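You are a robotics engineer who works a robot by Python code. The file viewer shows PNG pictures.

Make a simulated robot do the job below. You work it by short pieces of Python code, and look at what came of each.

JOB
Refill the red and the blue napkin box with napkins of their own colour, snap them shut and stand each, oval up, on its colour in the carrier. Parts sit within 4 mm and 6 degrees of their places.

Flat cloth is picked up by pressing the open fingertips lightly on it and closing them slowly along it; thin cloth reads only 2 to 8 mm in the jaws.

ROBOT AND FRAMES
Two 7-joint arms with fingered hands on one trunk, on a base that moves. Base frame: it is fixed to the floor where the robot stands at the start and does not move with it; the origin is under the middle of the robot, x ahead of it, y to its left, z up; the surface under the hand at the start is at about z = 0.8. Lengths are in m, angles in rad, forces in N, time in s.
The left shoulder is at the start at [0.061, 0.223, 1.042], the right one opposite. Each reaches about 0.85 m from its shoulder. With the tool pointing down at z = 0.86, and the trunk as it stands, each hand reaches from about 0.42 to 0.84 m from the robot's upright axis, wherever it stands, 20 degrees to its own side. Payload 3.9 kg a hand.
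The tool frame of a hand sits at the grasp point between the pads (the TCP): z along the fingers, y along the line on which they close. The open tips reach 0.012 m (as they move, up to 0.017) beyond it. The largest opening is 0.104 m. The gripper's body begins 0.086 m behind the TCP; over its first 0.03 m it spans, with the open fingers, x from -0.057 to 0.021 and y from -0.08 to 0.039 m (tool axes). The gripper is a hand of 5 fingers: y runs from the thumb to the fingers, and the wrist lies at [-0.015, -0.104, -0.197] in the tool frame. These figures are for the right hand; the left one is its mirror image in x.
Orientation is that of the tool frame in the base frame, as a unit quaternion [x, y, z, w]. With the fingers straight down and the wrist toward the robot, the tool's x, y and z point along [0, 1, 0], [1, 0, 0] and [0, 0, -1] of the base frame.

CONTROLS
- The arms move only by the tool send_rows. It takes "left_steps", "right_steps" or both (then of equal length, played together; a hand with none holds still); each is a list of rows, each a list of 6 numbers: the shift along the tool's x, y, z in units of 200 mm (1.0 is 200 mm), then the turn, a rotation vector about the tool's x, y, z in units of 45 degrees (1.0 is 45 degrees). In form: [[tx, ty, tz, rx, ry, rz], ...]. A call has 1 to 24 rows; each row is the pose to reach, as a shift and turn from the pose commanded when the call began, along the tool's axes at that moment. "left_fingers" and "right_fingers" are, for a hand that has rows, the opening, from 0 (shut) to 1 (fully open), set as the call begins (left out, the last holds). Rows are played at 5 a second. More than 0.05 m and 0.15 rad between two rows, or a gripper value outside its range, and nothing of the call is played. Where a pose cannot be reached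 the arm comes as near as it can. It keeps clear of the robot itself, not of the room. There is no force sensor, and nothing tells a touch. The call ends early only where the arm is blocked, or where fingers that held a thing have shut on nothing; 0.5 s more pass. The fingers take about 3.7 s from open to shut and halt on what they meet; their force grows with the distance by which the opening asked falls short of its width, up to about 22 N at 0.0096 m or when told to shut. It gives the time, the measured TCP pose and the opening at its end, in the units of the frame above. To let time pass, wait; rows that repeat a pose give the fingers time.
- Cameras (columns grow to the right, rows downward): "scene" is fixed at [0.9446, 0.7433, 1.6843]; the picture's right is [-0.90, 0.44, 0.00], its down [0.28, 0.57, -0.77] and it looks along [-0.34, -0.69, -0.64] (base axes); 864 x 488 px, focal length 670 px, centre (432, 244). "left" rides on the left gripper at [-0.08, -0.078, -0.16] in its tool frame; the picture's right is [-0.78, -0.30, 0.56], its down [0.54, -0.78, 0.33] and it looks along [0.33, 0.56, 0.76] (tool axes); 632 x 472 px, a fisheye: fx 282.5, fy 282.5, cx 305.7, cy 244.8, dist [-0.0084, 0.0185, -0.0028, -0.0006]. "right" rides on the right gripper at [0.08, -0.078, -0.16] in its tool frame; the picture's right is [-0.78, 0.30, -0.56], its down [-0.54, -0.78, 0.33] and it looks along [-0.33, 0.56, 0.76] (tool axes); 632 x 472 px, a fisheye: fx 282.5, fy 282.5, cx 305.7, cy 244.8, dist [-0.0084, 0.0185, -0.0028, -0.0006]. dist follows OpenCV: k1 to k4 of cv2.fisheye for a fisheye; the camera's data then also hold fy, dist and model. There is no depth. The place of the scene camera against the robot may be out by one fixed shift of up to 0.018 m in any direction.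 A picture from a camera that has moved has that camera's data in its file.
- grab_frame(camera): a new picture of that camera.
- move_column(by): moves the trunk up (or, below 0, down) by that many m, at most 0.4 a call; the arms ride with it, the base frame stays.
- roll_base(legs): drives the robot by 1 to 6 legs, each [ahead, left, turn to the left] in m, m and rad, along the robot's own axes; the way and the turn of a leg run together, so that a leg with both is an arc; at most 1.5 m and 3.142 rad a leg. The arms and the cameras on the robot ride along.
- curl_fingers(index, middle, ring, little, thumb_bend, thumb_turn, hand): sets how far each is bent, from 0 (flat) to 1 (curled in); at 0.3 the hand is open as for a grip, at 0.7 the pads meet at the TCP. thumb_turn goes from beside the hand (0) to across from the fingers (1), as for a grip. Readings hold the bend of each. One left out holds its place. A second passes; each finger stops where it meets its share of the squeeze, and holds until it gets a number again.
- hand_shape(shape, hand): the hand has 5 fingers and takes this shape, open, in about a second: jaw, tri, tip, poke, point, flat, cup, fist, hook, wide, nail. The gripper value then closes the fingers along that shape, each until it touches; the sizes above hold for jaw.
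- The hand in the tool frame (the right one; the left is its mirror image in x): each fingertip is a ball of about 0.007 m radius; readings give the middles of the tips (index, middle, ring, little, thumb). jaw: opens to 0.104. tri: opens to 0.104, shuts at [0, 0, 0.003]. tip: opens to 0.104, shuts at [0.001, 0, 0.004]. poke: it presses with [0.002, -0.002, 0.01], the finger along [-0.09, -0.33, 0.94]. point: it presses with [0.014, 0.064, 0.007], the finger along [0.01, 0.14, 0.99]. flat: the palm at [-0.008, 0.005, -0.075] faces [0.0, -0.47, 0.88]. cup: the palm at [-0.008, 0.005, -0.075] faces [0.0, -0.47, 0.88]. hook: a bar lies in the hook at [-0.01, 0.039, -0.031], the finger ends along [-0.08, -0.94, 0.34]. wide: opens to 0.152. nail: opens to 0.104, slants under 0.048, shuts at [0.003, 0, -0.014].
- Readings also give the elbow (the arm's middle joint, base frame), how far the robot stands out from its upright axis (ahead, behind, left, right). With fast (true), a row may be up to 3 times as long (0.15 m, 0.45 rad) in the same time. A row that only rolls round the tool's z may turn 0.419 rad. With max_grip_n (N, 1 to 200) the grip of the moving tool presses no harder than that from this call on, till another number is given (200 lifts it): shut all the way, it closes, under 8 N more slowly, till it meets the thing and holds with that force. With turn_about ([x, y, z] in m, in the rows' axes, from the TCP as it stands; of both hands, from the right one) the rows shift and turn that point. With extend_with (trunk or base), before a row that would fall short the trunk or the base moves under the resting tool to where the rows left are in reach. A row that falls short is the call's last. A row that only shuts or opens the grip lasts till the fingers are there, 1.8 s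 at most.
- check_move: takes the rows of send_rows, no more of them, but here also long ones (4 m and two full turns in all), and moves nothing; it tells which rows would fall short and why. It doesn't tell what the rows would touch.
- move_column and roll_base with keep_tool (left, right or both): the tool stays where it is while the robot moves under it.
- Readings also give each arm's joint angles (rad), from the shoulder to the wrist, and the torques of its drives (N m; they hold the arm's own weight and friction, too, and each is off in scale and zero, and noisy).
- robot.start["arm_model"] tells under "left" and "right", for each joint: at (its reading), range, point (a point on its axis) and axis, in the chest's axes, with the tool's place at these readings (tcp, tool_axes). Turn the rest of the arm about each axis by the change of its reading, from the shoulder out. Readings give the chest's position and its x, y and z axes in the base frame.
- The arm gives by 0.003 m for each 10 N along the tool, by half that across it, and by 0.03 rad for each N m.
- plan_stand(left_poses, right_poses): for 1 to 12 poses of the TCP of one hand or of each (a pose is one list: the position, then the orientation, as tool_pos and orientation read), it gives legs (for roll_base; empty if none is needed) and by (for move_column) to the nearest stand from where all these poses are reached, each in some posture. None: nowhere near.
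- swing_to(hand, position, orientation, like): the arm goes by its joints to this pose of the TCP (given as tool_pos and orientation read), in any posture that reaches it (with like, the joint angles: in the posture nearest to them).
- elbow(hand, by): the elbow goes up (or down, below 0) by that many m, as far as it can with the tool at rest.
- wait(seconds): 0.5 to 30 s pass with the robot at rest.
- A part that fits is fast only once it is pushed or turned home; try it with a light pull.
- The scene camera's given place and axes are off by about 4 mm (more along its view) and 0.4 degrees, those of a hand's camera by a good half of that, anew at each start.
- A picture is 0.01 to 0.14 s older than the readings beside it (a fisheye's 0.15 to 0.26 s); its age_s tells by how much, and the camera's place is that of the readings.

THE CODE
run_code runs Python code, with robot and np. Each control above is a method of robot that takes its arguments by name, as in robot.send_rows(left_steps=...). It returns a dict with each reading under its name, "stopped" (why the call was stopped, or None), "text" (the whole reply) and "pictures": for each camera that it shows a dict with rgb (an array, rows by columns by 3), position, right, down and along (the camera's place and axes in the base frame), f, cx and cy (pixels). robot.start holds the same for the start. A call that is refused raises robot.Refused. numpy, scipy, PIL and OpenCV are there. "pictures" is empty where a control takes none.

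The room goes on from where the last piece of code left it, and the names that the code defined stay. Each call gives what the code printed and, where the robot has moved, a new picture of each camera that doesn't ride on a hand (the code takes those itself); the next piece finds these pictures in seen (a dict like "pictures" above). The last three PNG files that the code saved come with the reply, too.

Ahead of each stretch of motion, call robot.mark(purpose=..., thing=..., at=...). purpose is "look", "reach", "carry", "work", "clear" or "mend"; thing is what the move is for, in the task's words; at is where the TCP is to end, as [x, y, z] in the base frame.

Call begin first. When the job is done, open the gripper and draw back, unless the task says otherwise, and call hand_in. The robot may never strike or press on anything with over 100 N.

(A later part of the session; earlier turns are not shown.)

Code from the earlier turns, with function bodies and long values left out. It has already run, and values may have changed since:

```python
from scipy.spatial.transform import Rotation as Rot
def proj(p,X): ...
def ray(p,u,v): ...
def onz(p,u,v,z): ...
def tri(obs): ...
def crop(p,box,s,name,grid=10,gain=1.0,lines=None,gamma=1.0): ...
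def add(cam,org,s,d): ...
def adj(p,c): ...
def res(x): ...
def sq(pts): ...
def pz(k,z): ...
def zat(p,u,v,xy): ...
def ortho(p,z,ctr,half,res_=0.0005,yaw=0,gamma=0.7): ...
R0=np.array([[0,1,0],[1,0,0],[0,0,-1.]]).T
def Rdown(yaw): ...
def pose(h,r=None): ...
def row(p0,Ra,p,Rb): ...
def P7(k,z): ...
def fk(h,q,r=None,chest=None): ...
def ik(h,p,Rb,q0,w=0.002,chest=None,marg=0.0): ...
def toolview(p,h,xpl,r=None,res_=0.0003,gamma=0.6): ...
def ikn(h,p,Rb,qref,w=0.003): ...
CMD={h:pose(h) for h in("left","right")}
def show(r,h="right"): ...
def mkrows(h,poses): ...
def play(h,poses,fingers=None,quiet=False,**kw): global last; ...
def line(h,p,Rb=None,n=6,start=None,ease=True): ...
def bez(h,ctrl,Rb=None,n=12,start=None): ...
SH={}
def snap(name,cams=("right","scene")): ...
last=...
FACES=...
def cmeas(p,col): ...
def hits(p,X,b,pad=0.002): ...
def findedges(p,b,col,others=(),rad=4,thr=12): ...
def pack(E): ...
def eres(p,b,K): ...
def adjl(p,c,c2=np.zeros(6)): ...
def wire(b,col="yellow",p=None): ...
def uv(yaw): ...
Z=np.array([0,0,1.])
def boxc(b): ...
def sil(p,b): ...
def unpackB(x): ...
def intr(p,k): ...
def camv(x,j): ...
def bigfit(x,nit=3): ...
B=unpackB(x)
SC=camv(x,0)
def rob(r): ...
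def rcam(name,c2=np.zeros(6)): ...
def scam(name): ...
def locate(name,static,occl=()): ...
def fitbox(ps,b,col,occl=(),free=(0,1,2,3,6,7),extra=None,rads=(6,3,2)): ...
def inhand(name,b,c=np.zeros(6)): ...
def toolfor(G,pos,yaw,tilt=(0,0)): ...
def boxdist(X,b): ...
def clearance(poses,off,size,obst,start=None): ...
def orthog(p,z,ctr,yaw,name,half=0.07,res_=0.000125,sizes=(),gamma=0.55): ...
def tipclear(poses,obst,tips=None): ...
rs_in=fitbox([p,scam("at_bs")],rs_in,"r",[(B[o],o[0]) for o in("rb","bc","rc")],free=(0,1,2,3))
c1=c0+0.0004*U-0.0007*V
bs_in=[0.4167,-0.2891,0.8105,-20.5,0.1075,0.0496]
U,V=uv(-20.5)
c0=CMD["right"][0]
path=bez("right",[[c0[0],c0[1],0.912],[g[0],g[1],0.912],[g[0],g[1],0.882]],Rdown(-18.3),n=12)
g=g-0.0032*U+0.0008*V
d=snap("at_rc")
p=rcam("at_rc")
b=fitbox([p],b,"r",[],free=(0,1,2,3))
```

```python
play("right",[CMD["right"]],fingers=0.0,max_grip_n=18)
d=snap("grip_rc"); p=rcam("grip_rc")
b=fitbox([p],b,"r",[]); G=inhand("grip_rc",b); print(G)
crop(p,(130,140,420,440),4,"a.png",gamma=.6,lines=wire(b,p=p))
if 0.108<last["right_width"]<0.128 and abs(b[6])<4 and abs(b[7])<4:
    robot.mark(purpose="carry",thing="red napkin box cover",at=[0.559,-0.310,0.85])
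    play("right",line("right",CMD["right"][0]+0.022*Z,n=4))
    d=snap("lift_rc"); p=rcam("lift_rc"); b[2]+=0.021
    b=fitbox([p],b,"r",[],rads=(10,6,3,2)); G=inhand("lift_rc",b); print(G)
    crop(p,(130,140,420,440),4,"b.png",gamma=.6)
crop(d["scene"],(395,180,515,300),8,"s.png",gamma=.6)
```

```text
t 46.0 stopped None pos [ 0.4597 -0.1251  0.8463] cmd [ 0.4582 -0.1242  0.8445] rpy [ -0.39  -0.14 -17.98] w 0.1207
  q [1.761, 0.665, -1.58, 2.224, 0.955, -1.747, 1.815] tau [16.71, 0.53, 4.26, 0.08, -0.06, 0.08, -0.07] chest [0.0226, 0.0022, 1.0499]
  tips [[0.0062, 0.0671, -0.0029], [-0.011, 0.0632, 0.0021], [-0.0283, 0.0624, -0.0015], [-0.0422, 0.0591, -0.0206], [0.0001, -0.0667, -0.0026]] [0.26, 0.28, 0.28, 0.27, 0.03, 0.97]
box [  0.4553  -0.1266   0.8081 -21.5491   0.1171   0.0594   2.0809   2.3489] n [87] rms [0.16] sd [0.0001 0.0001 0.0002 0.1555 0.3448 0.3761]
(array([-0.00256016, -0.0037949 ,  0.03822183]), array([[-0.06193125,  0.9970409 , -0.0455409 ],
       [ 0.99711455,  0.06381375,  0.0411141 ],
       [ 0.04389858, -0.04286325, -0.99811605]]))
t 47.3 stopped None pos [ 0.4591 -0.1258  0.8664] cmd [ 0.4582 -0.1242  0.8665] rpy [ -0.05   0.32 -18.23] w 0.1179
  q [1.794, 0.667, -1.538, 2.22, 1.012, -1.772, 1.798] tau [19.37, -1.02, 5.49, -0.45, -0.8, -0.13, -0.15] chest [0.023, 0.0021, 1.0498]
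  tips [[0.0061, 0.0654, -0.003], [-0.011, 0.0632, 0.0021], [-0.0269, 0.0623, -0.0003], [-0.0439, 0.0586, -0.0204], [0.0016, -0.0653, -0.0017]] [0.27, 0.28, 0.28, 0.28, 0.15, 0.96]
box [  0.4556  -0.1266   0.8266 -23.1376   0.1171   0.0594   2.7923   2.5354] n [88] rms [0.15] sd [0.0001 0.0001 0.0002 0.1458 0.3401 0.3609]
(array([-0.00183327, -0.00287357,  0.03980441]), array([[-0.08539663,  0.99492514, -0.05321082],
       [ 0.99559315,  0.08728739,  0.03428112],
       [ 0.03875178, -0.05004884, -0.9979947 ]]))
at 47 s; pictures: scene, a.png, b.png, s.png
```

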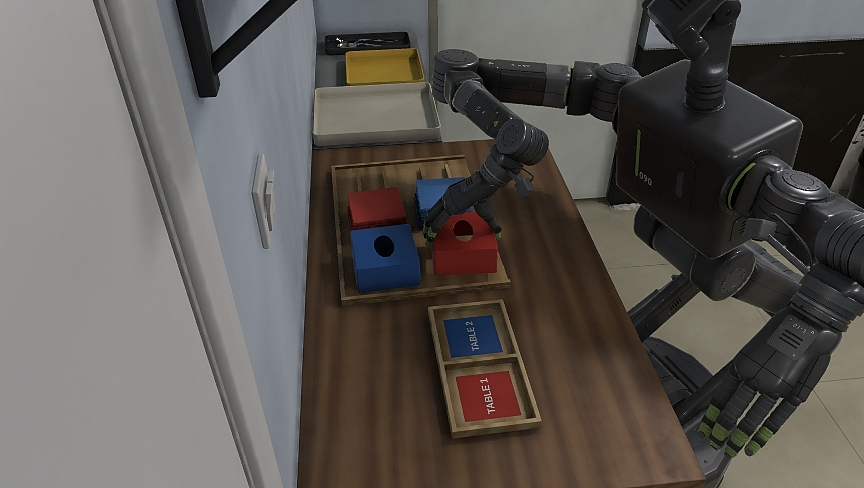

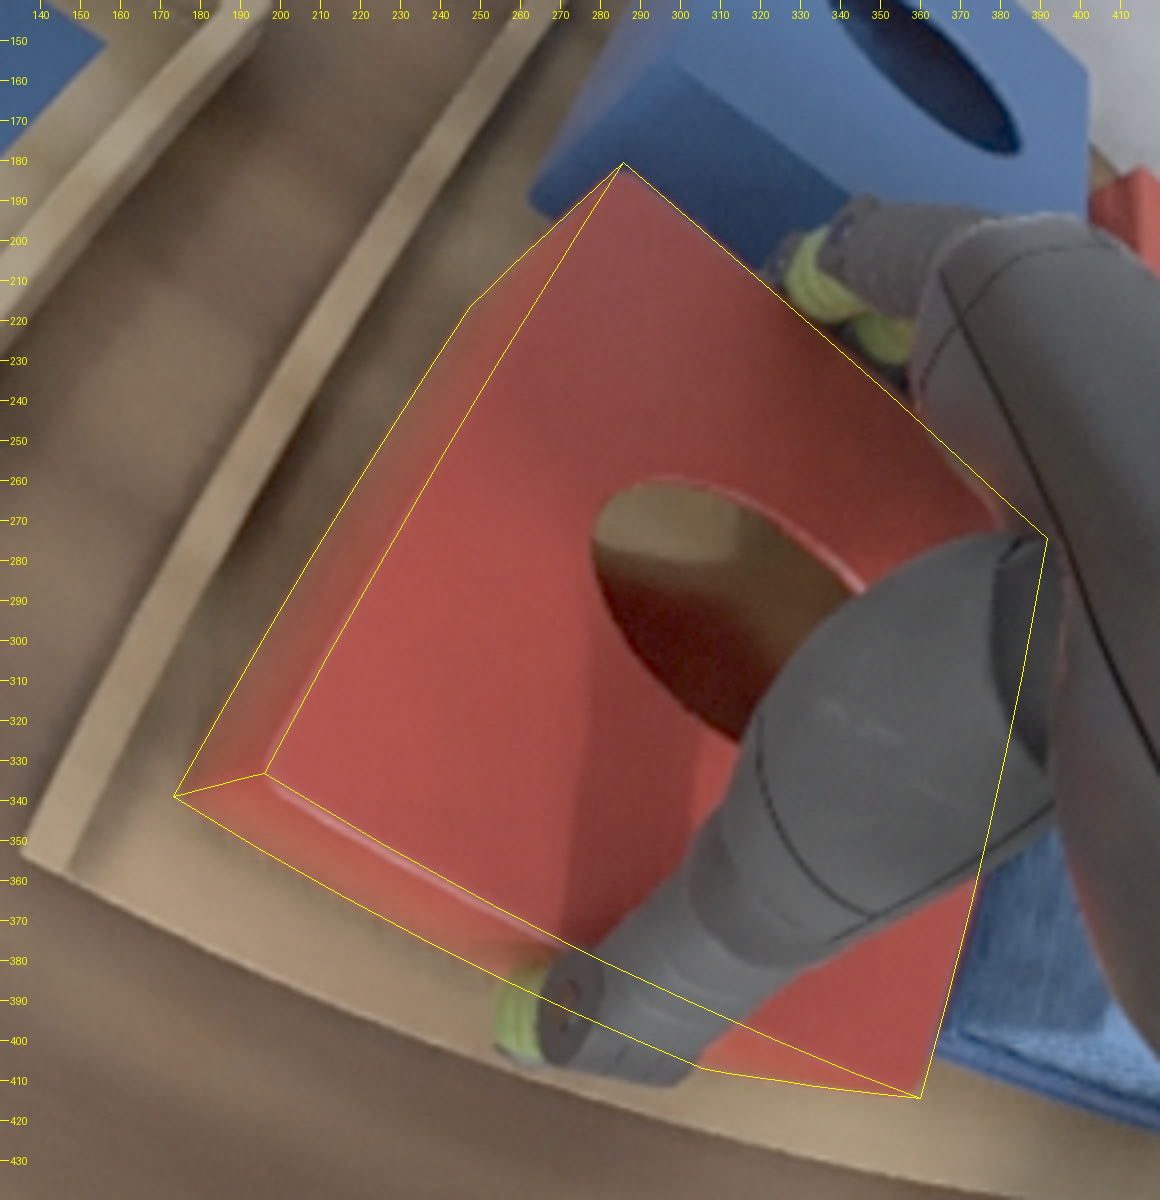

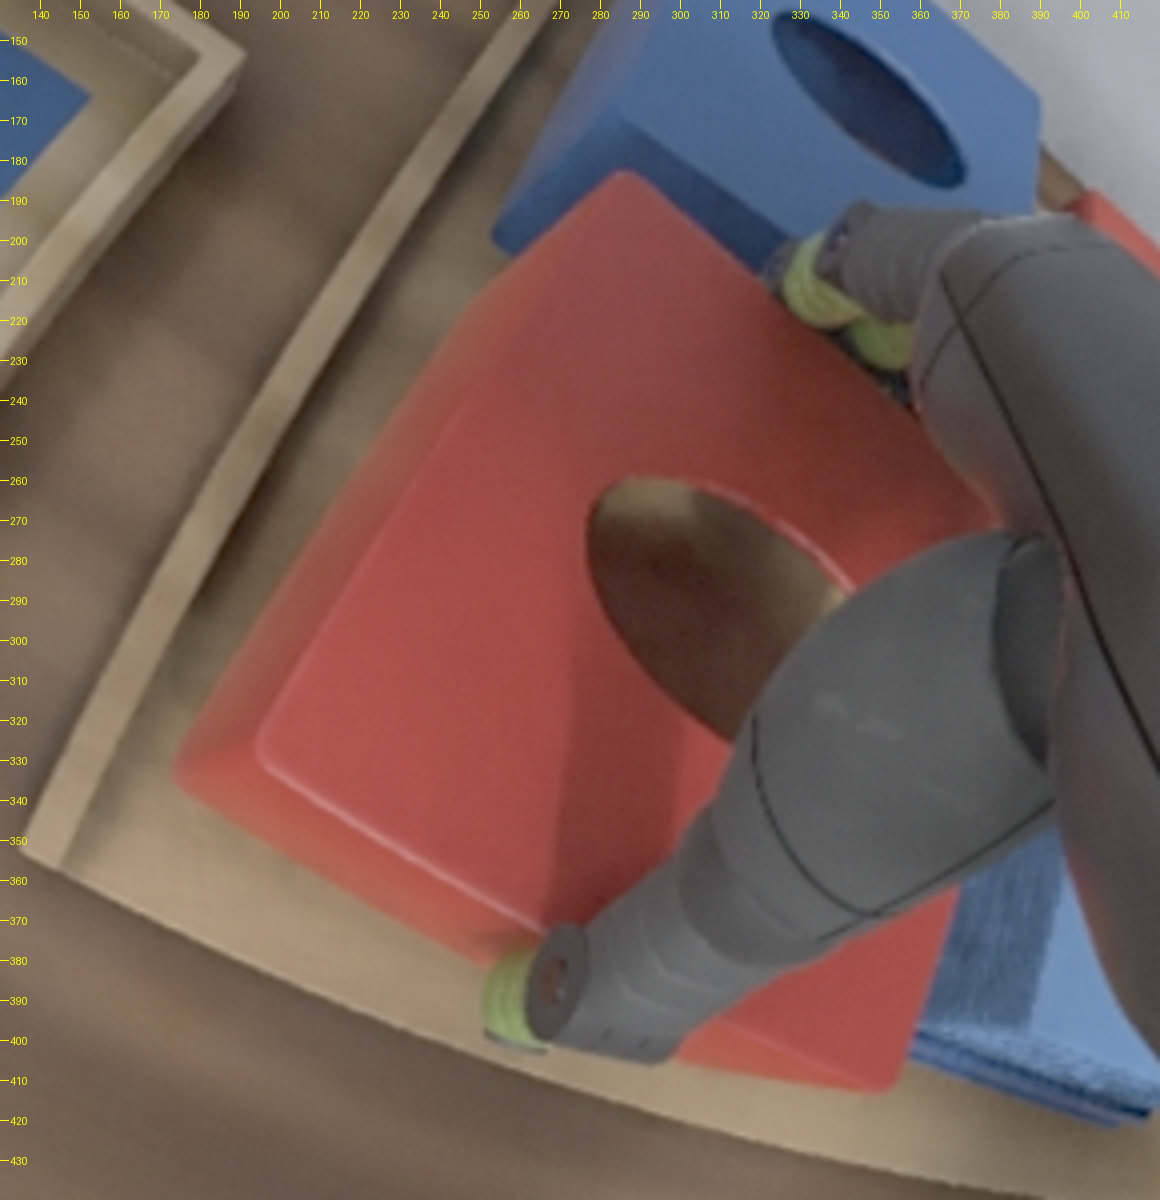

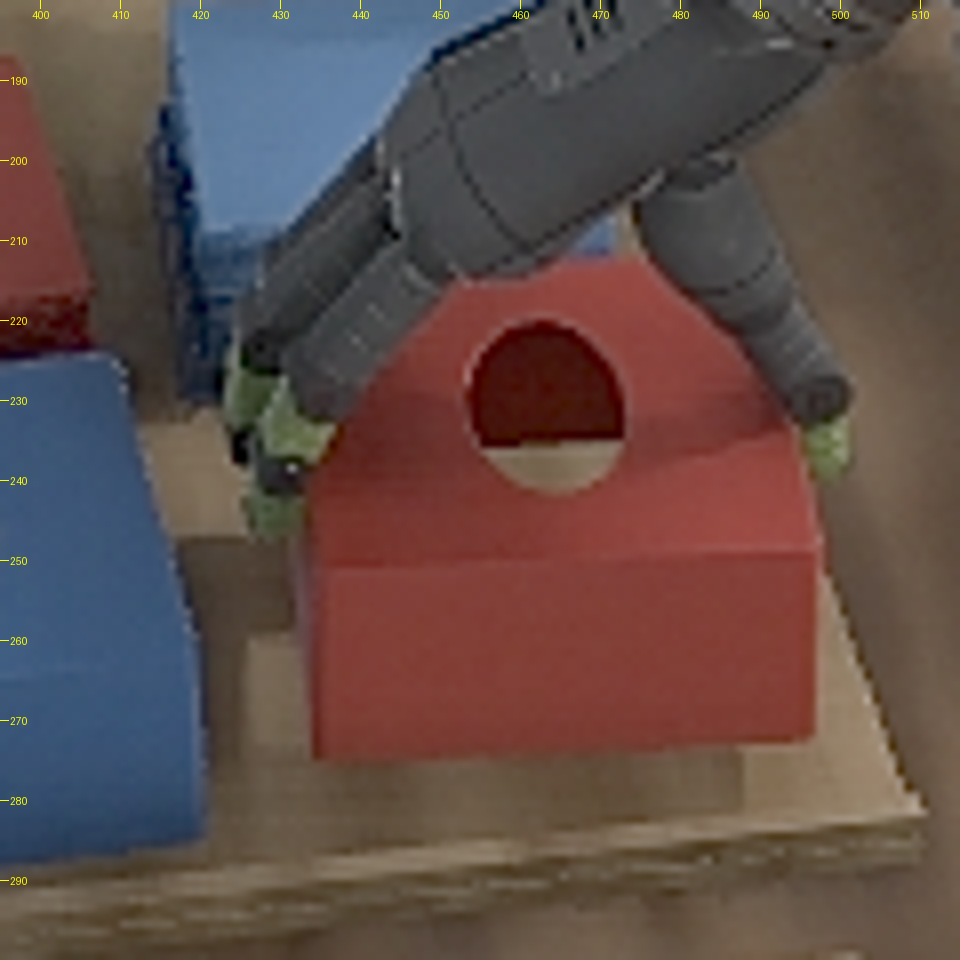

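```python
def sil(p,b):
    V,Rm=boxc(b); cnt={}
    for f,n in FACES:
        nn=np.cross(V[f[1]]-V[f[0]],V[f[2]]-V[f[1]]); nn*=np.sign(nn@(Rm@n))
        if nn@(p["position"]-V[f[0]])>0:
            for i in range(4):
                e=tuple(sorted((f[i],f[(i+1)%4]))); cnt[e]=cnt.get(e,0)+1
    return [e for e in cnt if cnt[e]==1 and not(b[5]<0.02 and e[1]-e[0]==4)],[e for e in cnt if cnt[e]==2]
for nm,b0,col in(("pre_rc",[0.4596,-0.1279,0.8079,-20.67],"r"),("at_rc",[0.4579,-0.1288,0.8079,-20.3],"r"),("grip_rc",[0.457,-0.128,0.8079,-21.5],"r"),("hov_rs2",B["bc"][:4],"b"),("in_rs",B["bc"][:4],"b"),("rel_rs",B["bc"][:4],"b")):
    print(nm); fitbox([rcam(nm)],list(b0)+[0.118,0.0594,0,0,0.116],col,[],free=(0,1,3,4,8))
```

```text
pre_rc
box [  0.4598  -0.1282   0.8079 -20.587    0.1179   0.0594   0.       0.       0.1145] n [79] rms [0.12] sd [0.0002 0.0003 0.1487 0.0005 0.0004]
at_rc
box [  0.4583  -0.1297   0.8079 -20.3346   0.1187   0.0594   0.       0.       0.1149] n [83] rms [0.17] sd [0.0001 0.0002 0.1098 0.0004 0.0003]
grip_rc
box [  0.4565  -0.1291   0.8079 -21.5112   0.1203   0.0594   0.       0.       0.1164] n [82] rms [0.15] sd [0.0001 0.0002 0.1069 0.0004 0.0003]
hov_rs2
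box [  0.6021  -0.1762   0.8079 -15.2715   0.1118   0.0594   0.       0.       0.1171] n [88] rms [0.09] sd [0.0001 0.0001 0.1394 0.0005 0.0002]
in_rs
box [  0.6019  -0.1768   0.8079 -15.49     0.1112   0.0594   0.       0.       0.1177] n [86] rms [0.08] sd [0.0002 0.0001 0.1435 0.0005 0.0002]
rel_rs
box [  0.6043  -0.1758   0.8079 -15.3783   0.1118   0.0594   0.       0.       0.1195] n [87] rms [0.14] sd [0.0002 0.0001 0.1484 0.0005 0.0003]
at 47 s; pictures: none, as the robot has not moved
```

```python
COV=[0.1203,0.0594,0,0,0.1164]
def cov(x,y,z,w): return [x,y,z,w]+COV
b0=fitbox([rcam("grip_rc")],cov(0.4565,-0.1291,0.8079,-21.5),"r",[])
b=fitbox([rcam("lift_rc")],cov(0.4565,-0.1291,0.827,-23),"r",[])
fitbox([scam("grip_rc")],b0,"r",[],free=(0,1,3)); fitbox([scam("lift_rc")],b,"r",[],free=(0,1,3))
G=inhand("lift_rc",b); print(G)
crop(rcam("lift_rc"),(130,140,420,440),4,"b.png",gamma=.6,lines=wire(b,p=rcam("lift_rc")))
crop(scam("lift_rc"),(395,180,515,300),8,"s.png",gamma=.6,lines=wire(b,p=SC))
tp,Rt=toolfor(G,[0.5610,-0.3138,0.872],-13.8)
print(tp,Rot.from_matrix(Rt@R0.T).as_euler("xyz",degrees=True))
c0=CMD["right"][0]
path=bez("right",[[c0[0],c0[1],0.948],[tp[0],tp[1],0.945],tp],Rt,n=16)
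print(clearance(path,G[0],0.125,dict(rs=rs_in,bs=bs_in,bc=B["bc"])))
```

```text
box [  0.4565  -0.1291   0.8079 -21.518    0.1203   0.0594   0.0199   0.0186   0.1164] n [83] rms [0.16] sd [0.0001 0.0001 0.0002 0.1565 0.3683 0.4001]
box [  0.4566  -0.1291   0.826  -23.1632   0.1203   0.0594   1.137    0.6829   0.1164] n [86] rms [0.1] sd [0.0001 0.0001 0.0002 0.1482 0.3746 0.3879]
box [  0.4541  -0.1282   0.8079 -23.8999   0.1203   0.0594   0.0199   0.0186   0.1164] n [26] rms [0.48] sd [0.0007 0.0006 0.7558]
box [  0.4556  -0.1285   0.826  -23.7845   0.1203   0.0594   1.137    0.6829   0.1164] n [24] rms [0.22] sd [0.0008 0.0006 0.8964]
(array([-0.00383131, -0.00111913,  0.04036055]), array([[-0.08594841,  0.99606347, -0.02168973],
       [ 0.99627884,  0.08606676,  0.00458153],
       [ 0.00643026, -0.02121525, -0.99975425]]))
[ 0.56264847 -0.30929435  0.91227266] [-1.24284063 -0.26250331 -8.86257775]
{'rs': 0.0106, 'bs': 0.0232, 'bc': 0.0184}
at 47 s; pictures: b.png, s.png
```

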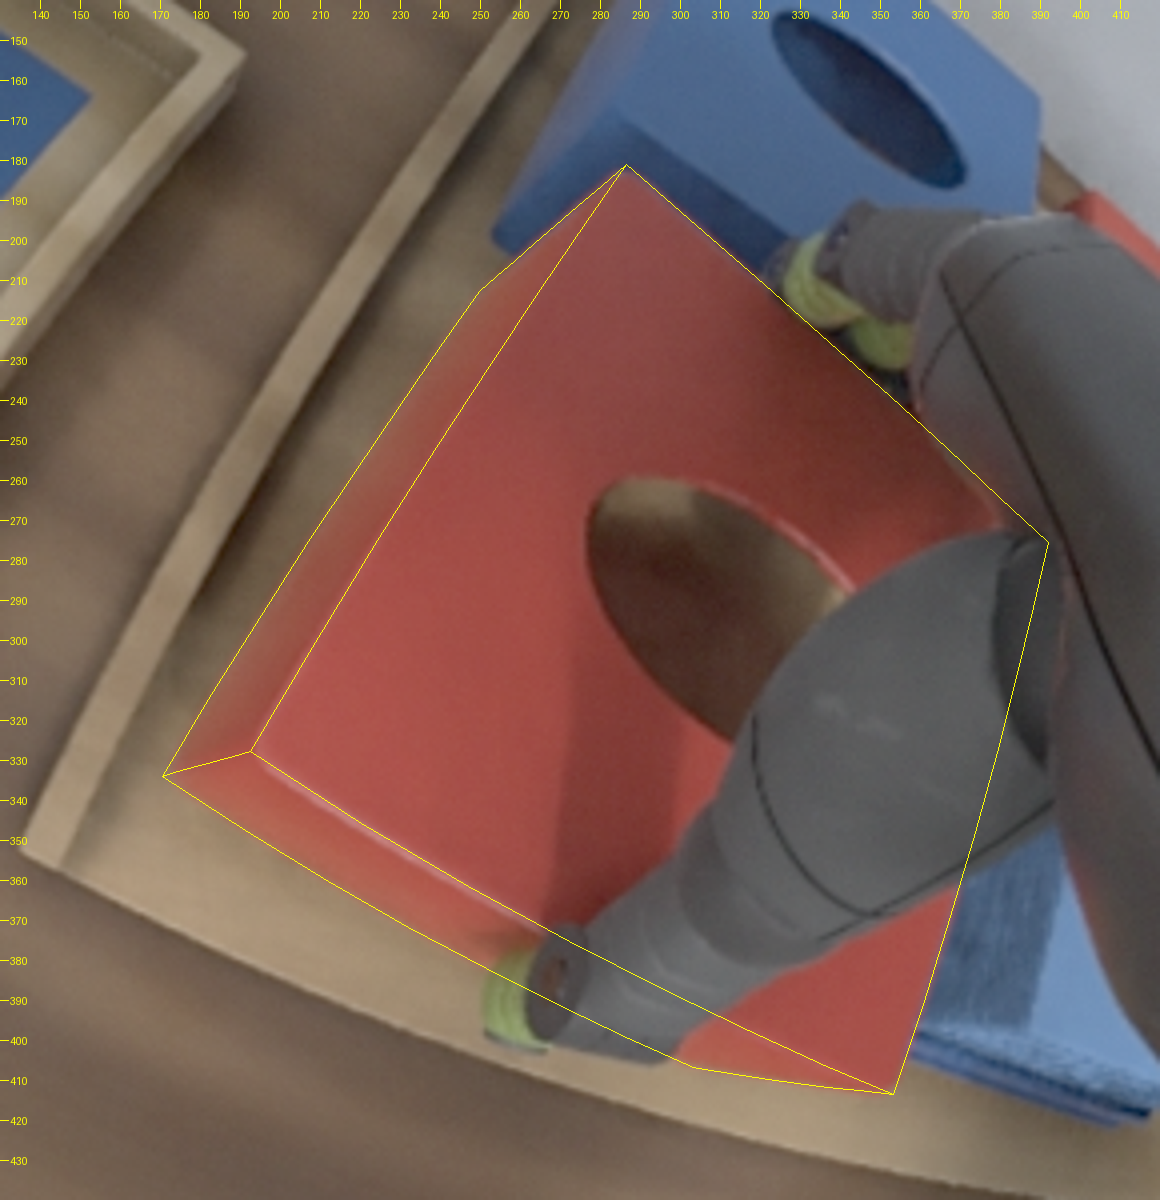

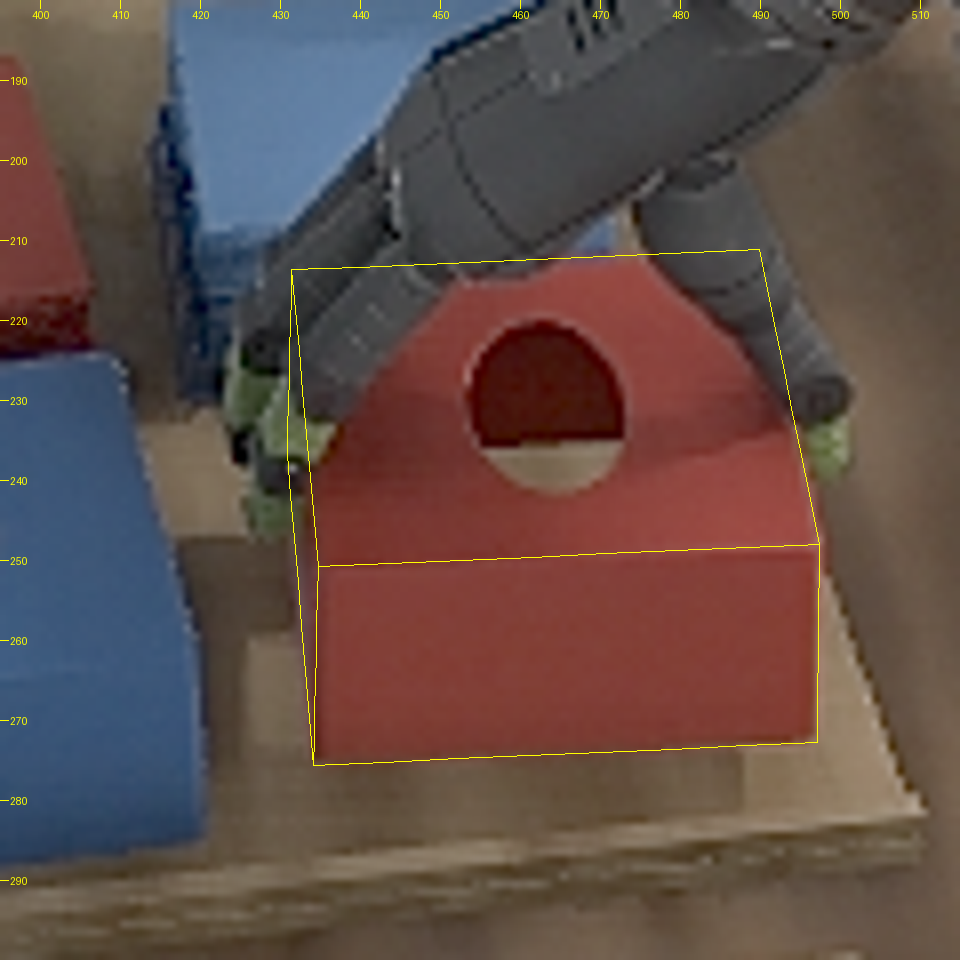

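```python
tc=tipclear(path,dict(bc=B["bc"])); print(tc)
if tc["bc"]>0.008:
    play("right",path)
    d=snap("hov_rc"); p=rcam("hov_rc")
    pp,Rm=pose("right"); bp=pp+Rm@G[0]
    b=fitbox([p],cov(*bp,-13.8),"r",[]); G=inhand("hov_rc",b); print(G)
    p,c=locate("hov_rc",["bc","bb"],[(b,"r"),(bs_in,"b")])
    crop(p,(130,140,420,440),4,"b.png",gamma=.6)
    orthog(rcam("hov_rc"),0.8225,B["rb"][:2],B["rb"][3],"a.png")
    crop(d["scene"],(325,130,445,250),8,"s.png",gamma=.6)
```

```text
{'bc': 0.0221}
t 51.0 stopped None pos [ 0.5644 -0.3099  0.91  ] cmd [ 0.5626 -0.3093  0.9123] rpy [-1.11 -0.41 -8.92] w 0.1168
  q [1.824, 1.079, -1.456, 1.859, 1.121, -1.36, 0.949] tau [19.27, -0.32, 6.9, 0.07, -0.66, 0.57, -0.1] chest [0.0224, -0.0002, 1.0488]
  tips [[0.0061, 0.0654, -0.003], [-0.0103, 0.0631, 0.0028], [-0.0269, 0.0623, -0.0003], [-0.0424, 0.058, -0.0196], [0.0019, -0.0665, -0.0016]] [0.28, 0.28, 0.29, 0.29, 0.16, 0.96]
box [  0.5644  -0.3114   0.8742 -15.6809   0.1203   0.0594   5.399    1.4768   0.1164] n [51] rms [0.32] sd [0.0004 0.0003 0.0007 0.2234 1.5636 0.4861]
(array([-0.00082589, -0.0000029 ,  0.03584398]), array([[-0.11706974,  0.98636789, -0.11564193],
       [ 0.99250099,  0.12032332,  0.02154255],
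       [ 0.0351633 , -0.11225275, -0.99305733]]))
cam corr [-0.0002  0.0003  0.0015 -0.0019 -0.0005 -0.    ] [('bc', 106), ('bb', 37)]
at 51 s; pictures: scene, b.png, a.png, s.png
```

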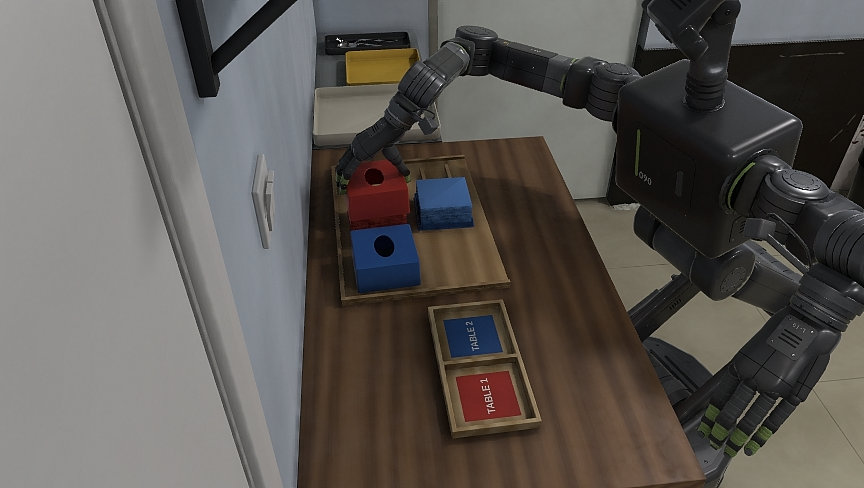

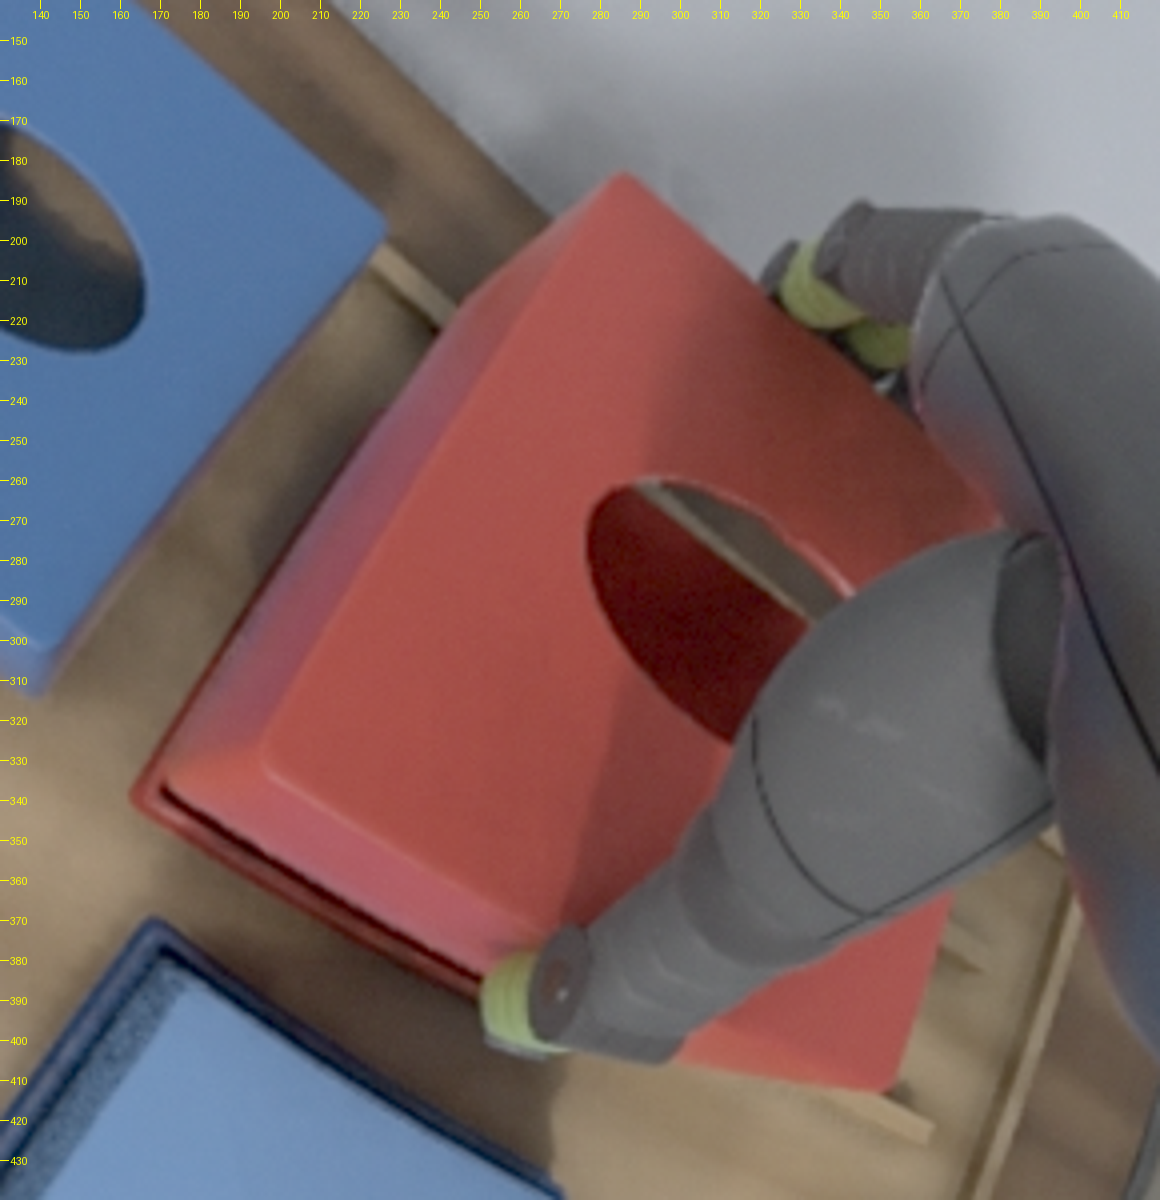

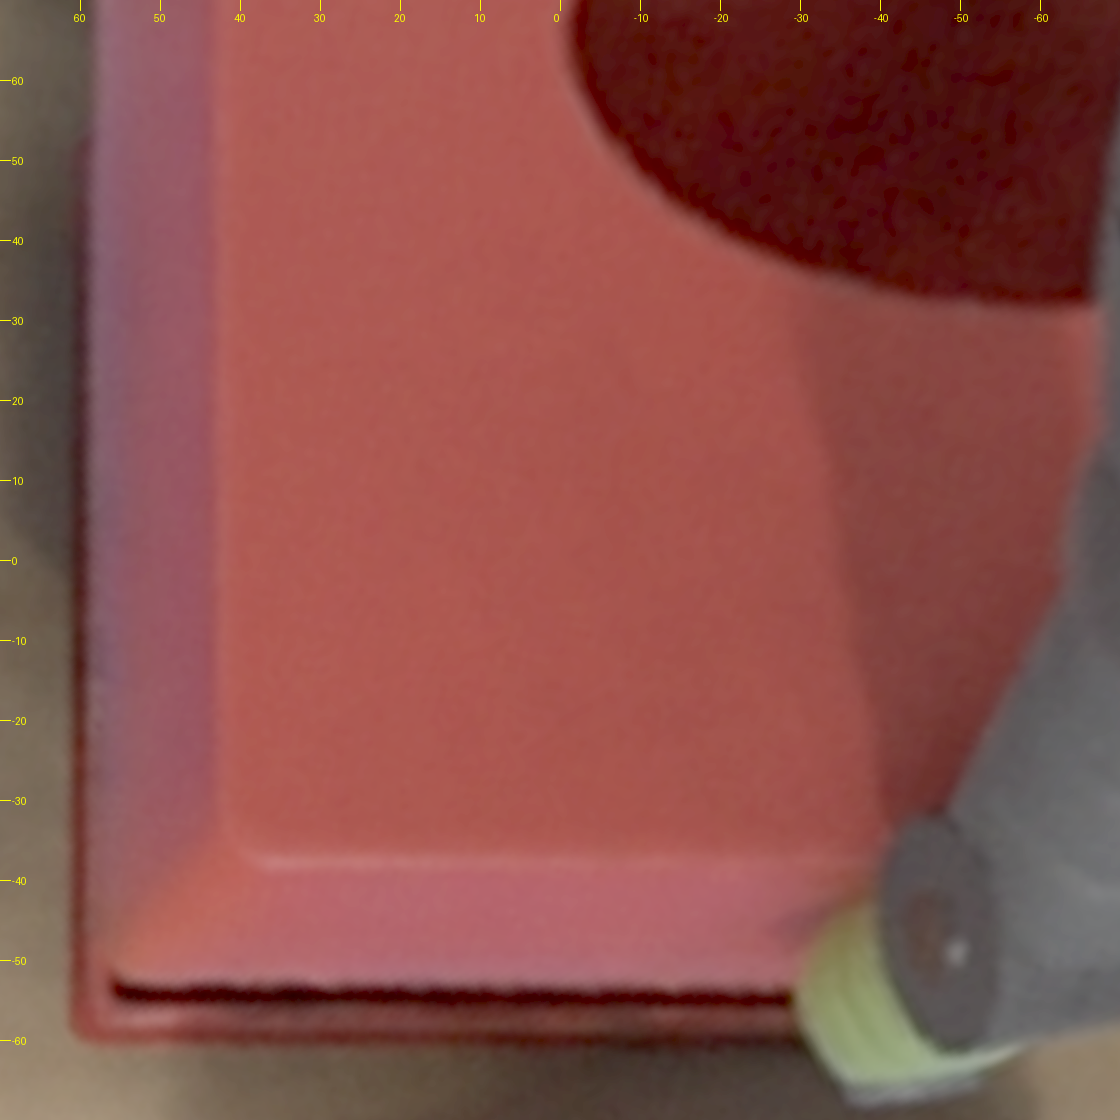

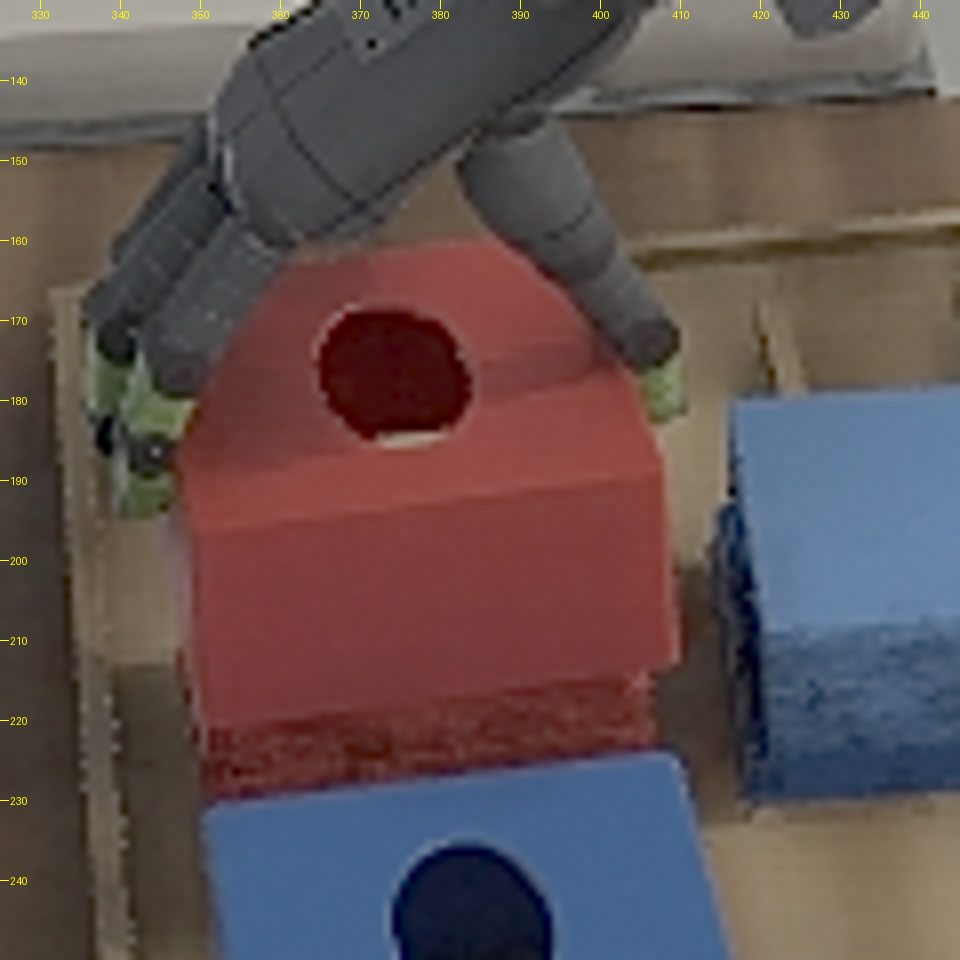

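```python
b=fitbox([rcam("lift_rc")],cov(0.4565,-0.1291,0.827,-23),"r",[]); G=inhand("lift_rc",b)
U,V=uv(-13.53); cp=rcam("hov_rc")["position"]-np.r_[B["rb"][:2],0]; print(cp@U,cp@V,cp[2])
def Rz(a): return Rot.from_euler("z",a,degrees=True).as_matrix()
c0,Ra=CMD["right"]; c1=c0-0.0006*U-0.0016*V
path=line("right",c1-0.006*Z,Rz(0.5)@Ra,n=1)
path+=line("right",c1-0.043*Z,n=6,start=path[-1])
play("right",path)
d=snap("hov_rc2"); p=rcam("hov_rc2")
pp,Rm=pose("right"); print(pp+Rm@G[0])
crop(p,(130,140,420,440),4,"b.png",gamma=.6)
orthog(p,0.8225,B["rb"][:2],B["rb"][3],"a.png")
crop(d["scene"],(325,130,445,250),8,"s.png",gamma=.6)
```

```text
box [  0.4566  -0.1291   0.826  -23.1632   0.1203   0.0594   1.137    0.6829   0.1164] n [86] rms [0.1] sd [0.0001 0.0001 0.0002 0.1482 0.3746 0.3879]
-0.07908668266966767 0.0800807796362145 1.0688305692873916
t 53.5 stopped None pos [ 0.5629 -0.3108  0.8678] cmd [ 0.5617 -0.3107  0.8693] rpy [-1.12 -0.24 -8.27] w 0.1171
  q [1.735, 1.101, -1.478, 1.881, 1.047, -1.278, 0.981] tau [19.27, 0.75, 7.02, 0.21, -0.69, 0.48, -0.1] chest [0.0225, -0.0002, 1.0488]
  tips [[0.0062, 0.0654, -0.0026], [-0.0103, 0.0631, 0.0028], [-0.0269, 0.0623, -0.0003], [-0.0424, 0.058, -0.0196], [0.0006, -0.066, -0.0024]] [0.28, 0.28, 0.29, 0.28, 0.15, 0.96]
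[ 0.56129726 -0.31523512  0.82751767]
at 54 s; pictures: scene, b.png, a.png, s.png
```

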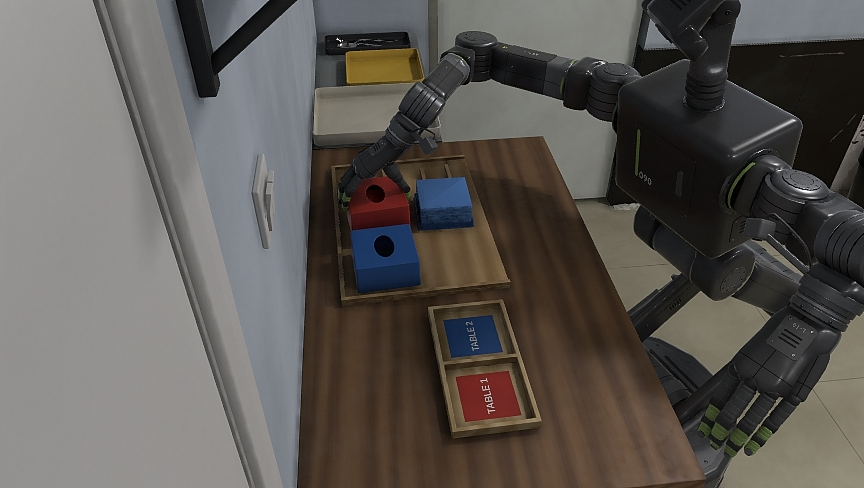

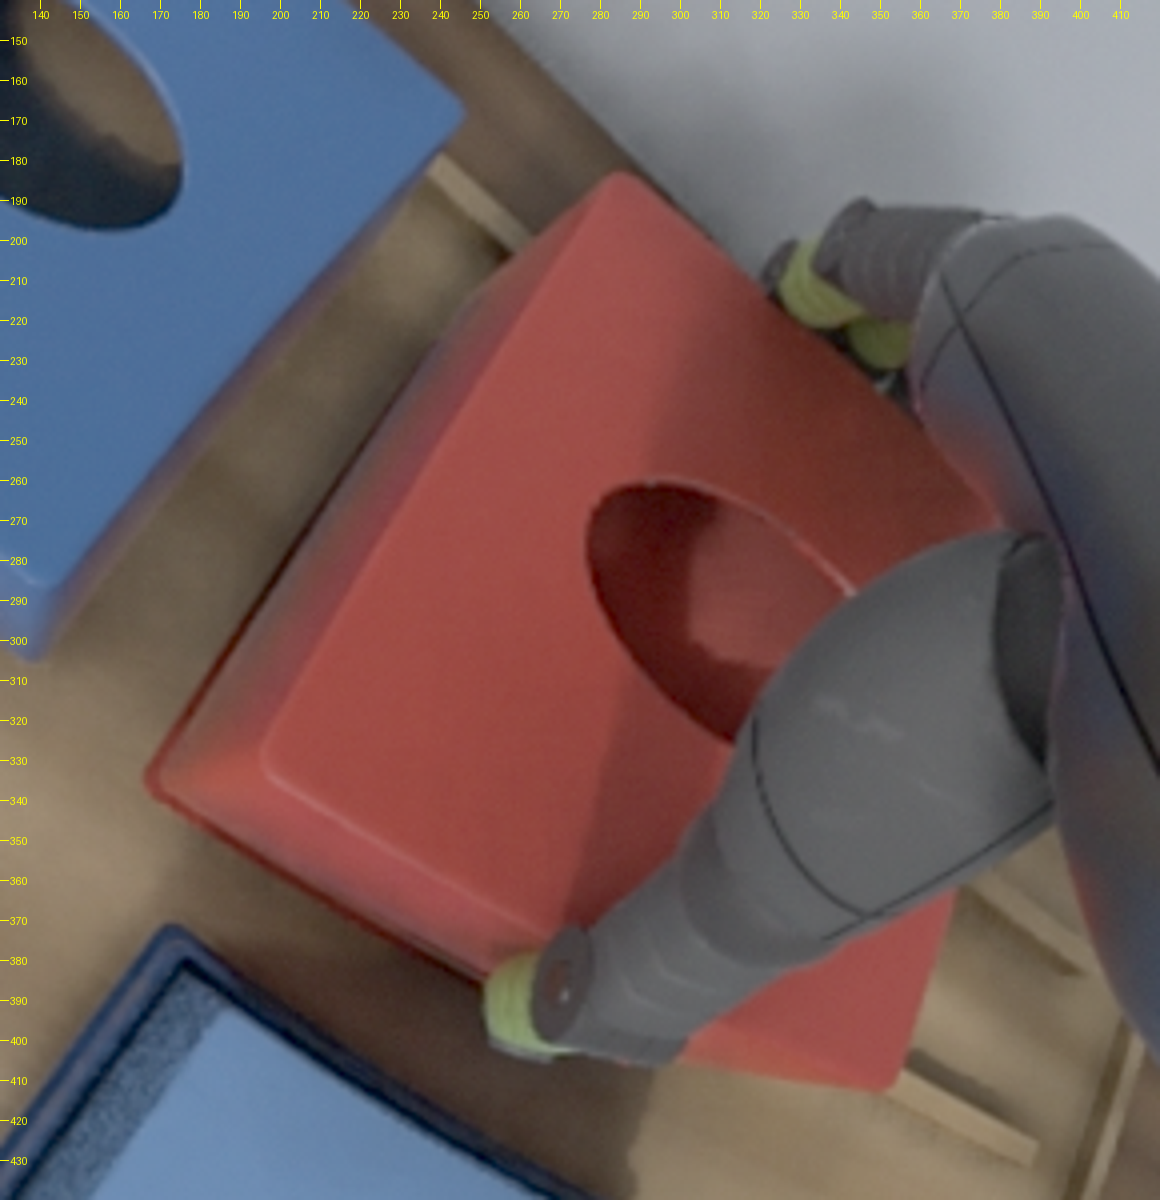

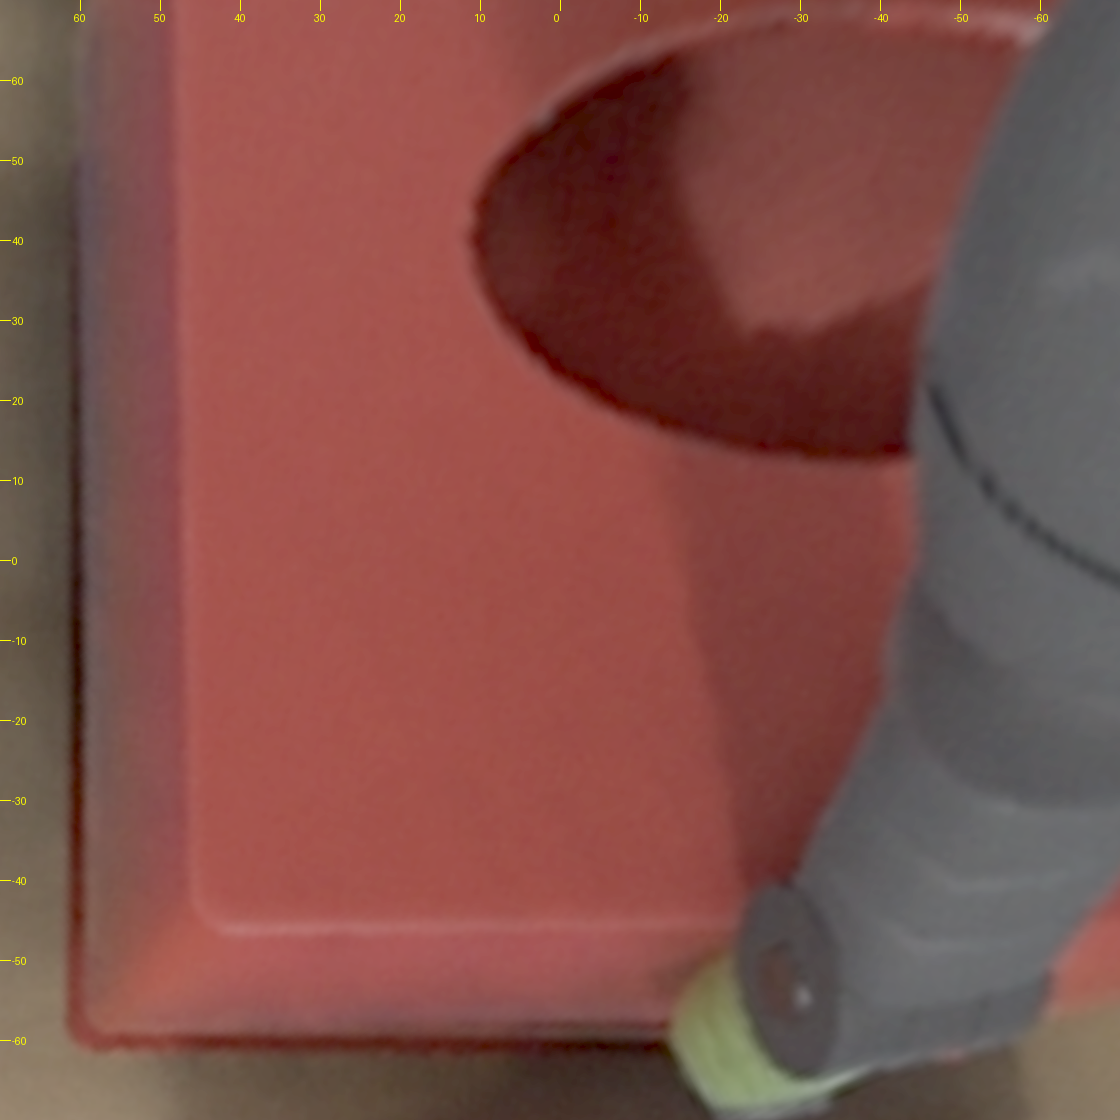

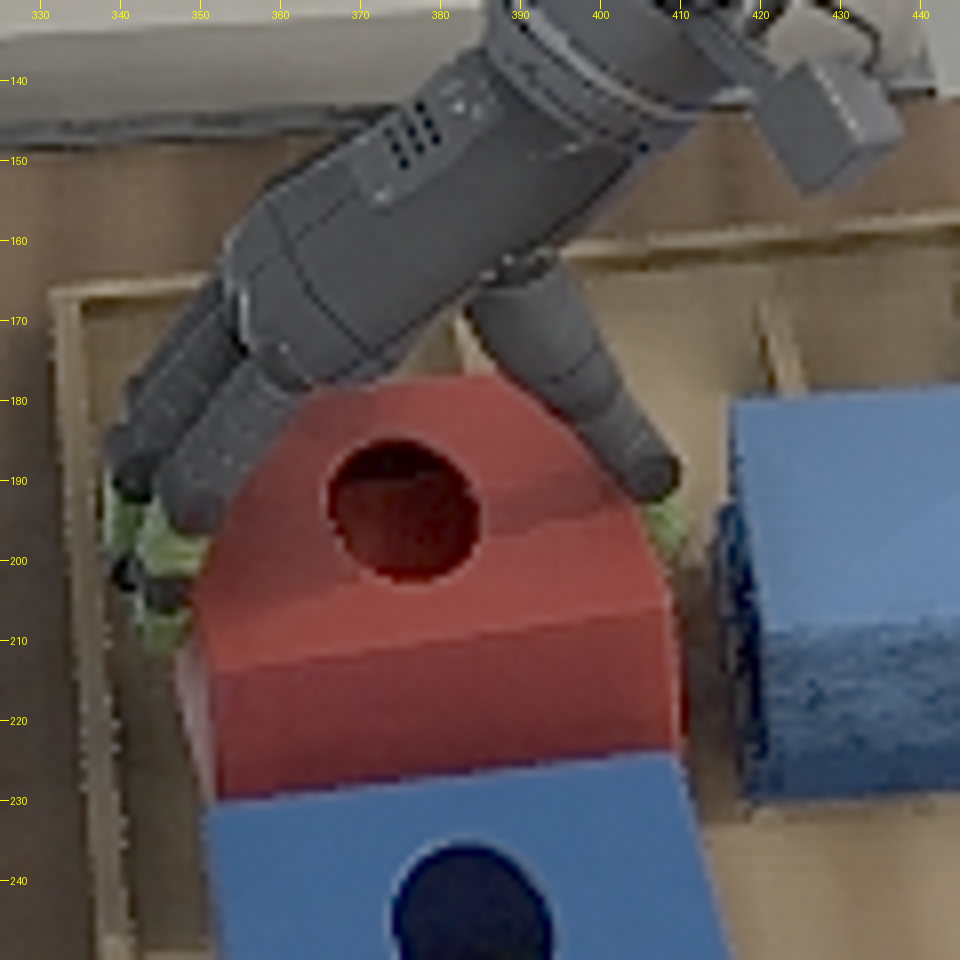

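```python
def jac(r):
    q=np.array(r["right_joint angles"]); p0,Ra,_=fk("right",q,r); J=np.zeros((6,7))
    for i in range(7):
        dq=q.copy(); dq[i]+=1e-5; p1,Rb,_=fk("right",dq,r); J[:3,i]=(p1-p0)/1e-5; J[3:,i]=Rot.from_matrix(Rb@np.linalg.inv(Ra)).as_rotvec()/1e-5
    return J
def force(r,r0):
    dt=np.array(r["right_joint torques"])-np.array(r0["right_joint torques"]); w=1/np.array([.8,.9,.4,.3,.15,.15,.05])
    A=np.vstack([-jac(r).T*w[:,None],np.diag([1/10,1/10,1/100,1/.6,1/.6,1/.3])])
    return np.round(np.linalg.lstsq(A,np.r_[dt*w,np.zeros(6)],rcond=None)[0],2)
print("check, grip_rc",force(SH["grip_rc"]["r"],SH["at_rc"]["r"]))
rfree=last
robot.mark(purpose="work",thing="red napkin box: snap shut",at=[0.561,-0.3105,0.848])
c0,Ra=CMD["right"]; c1=c0-0.0009*U
path=line("right",c1-0.002*Z,Rz(-0.6)@Ra,n=1)
path+=line("right",c1-0.012*Z,n=4,start=path[-1])
play("right",path); print(force(last,rfree))
d=snap("on_rc"); p=rcam("on_rc")
pp,Rm=pose("right"); print(pp+Rm@G[0])
crop(p,(130,140,420,440),4,"b.png",gamma=.6)
orthog(p,0.8225,B["rb"][:2],B["rb"][3],"a.png")
crop(d["scene"],(325,130,445,250),8,"s.png",gamma=.6)
```

```text
check, grip_rc [ 0.01  0.78  3.77 -0.32 -0.16 -0.07]
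t 54.8 stopped None pos [ 0.5613 -0.3105  0.8623] cmd [ 0.5608 -0.3105  0.8573] rpy [-1.13 -0.09 -8.92] w 0.1173
  q [1.717, 1.098, -1.48, 1.881, 1.031, -1.274, 0.998] tau [12.19, -0.64, 3.93, -0.06, -0.1, 0.3, -0.12] chest [0.0223, 0.0001, 1.0484]
  tips [[0.0062, 0.0654, -0.0026], [-0.0098, 0.0633, 0.002], [-0.0269, 0.0623, -0.0003], [-0.0426, 0.059, -0.0206], [0.0006, -0.066, -0.0024]] [0.28, 0.28, 0.29, 0.28, 0.15, 0.96]
[-3.32 -1.33 10.67  0.05 -0.11  0.02]
[ 0.55953815 -0.31490722  0.82202125]
at 55 s; pictures: scene, b.png, a.png, s.png
```

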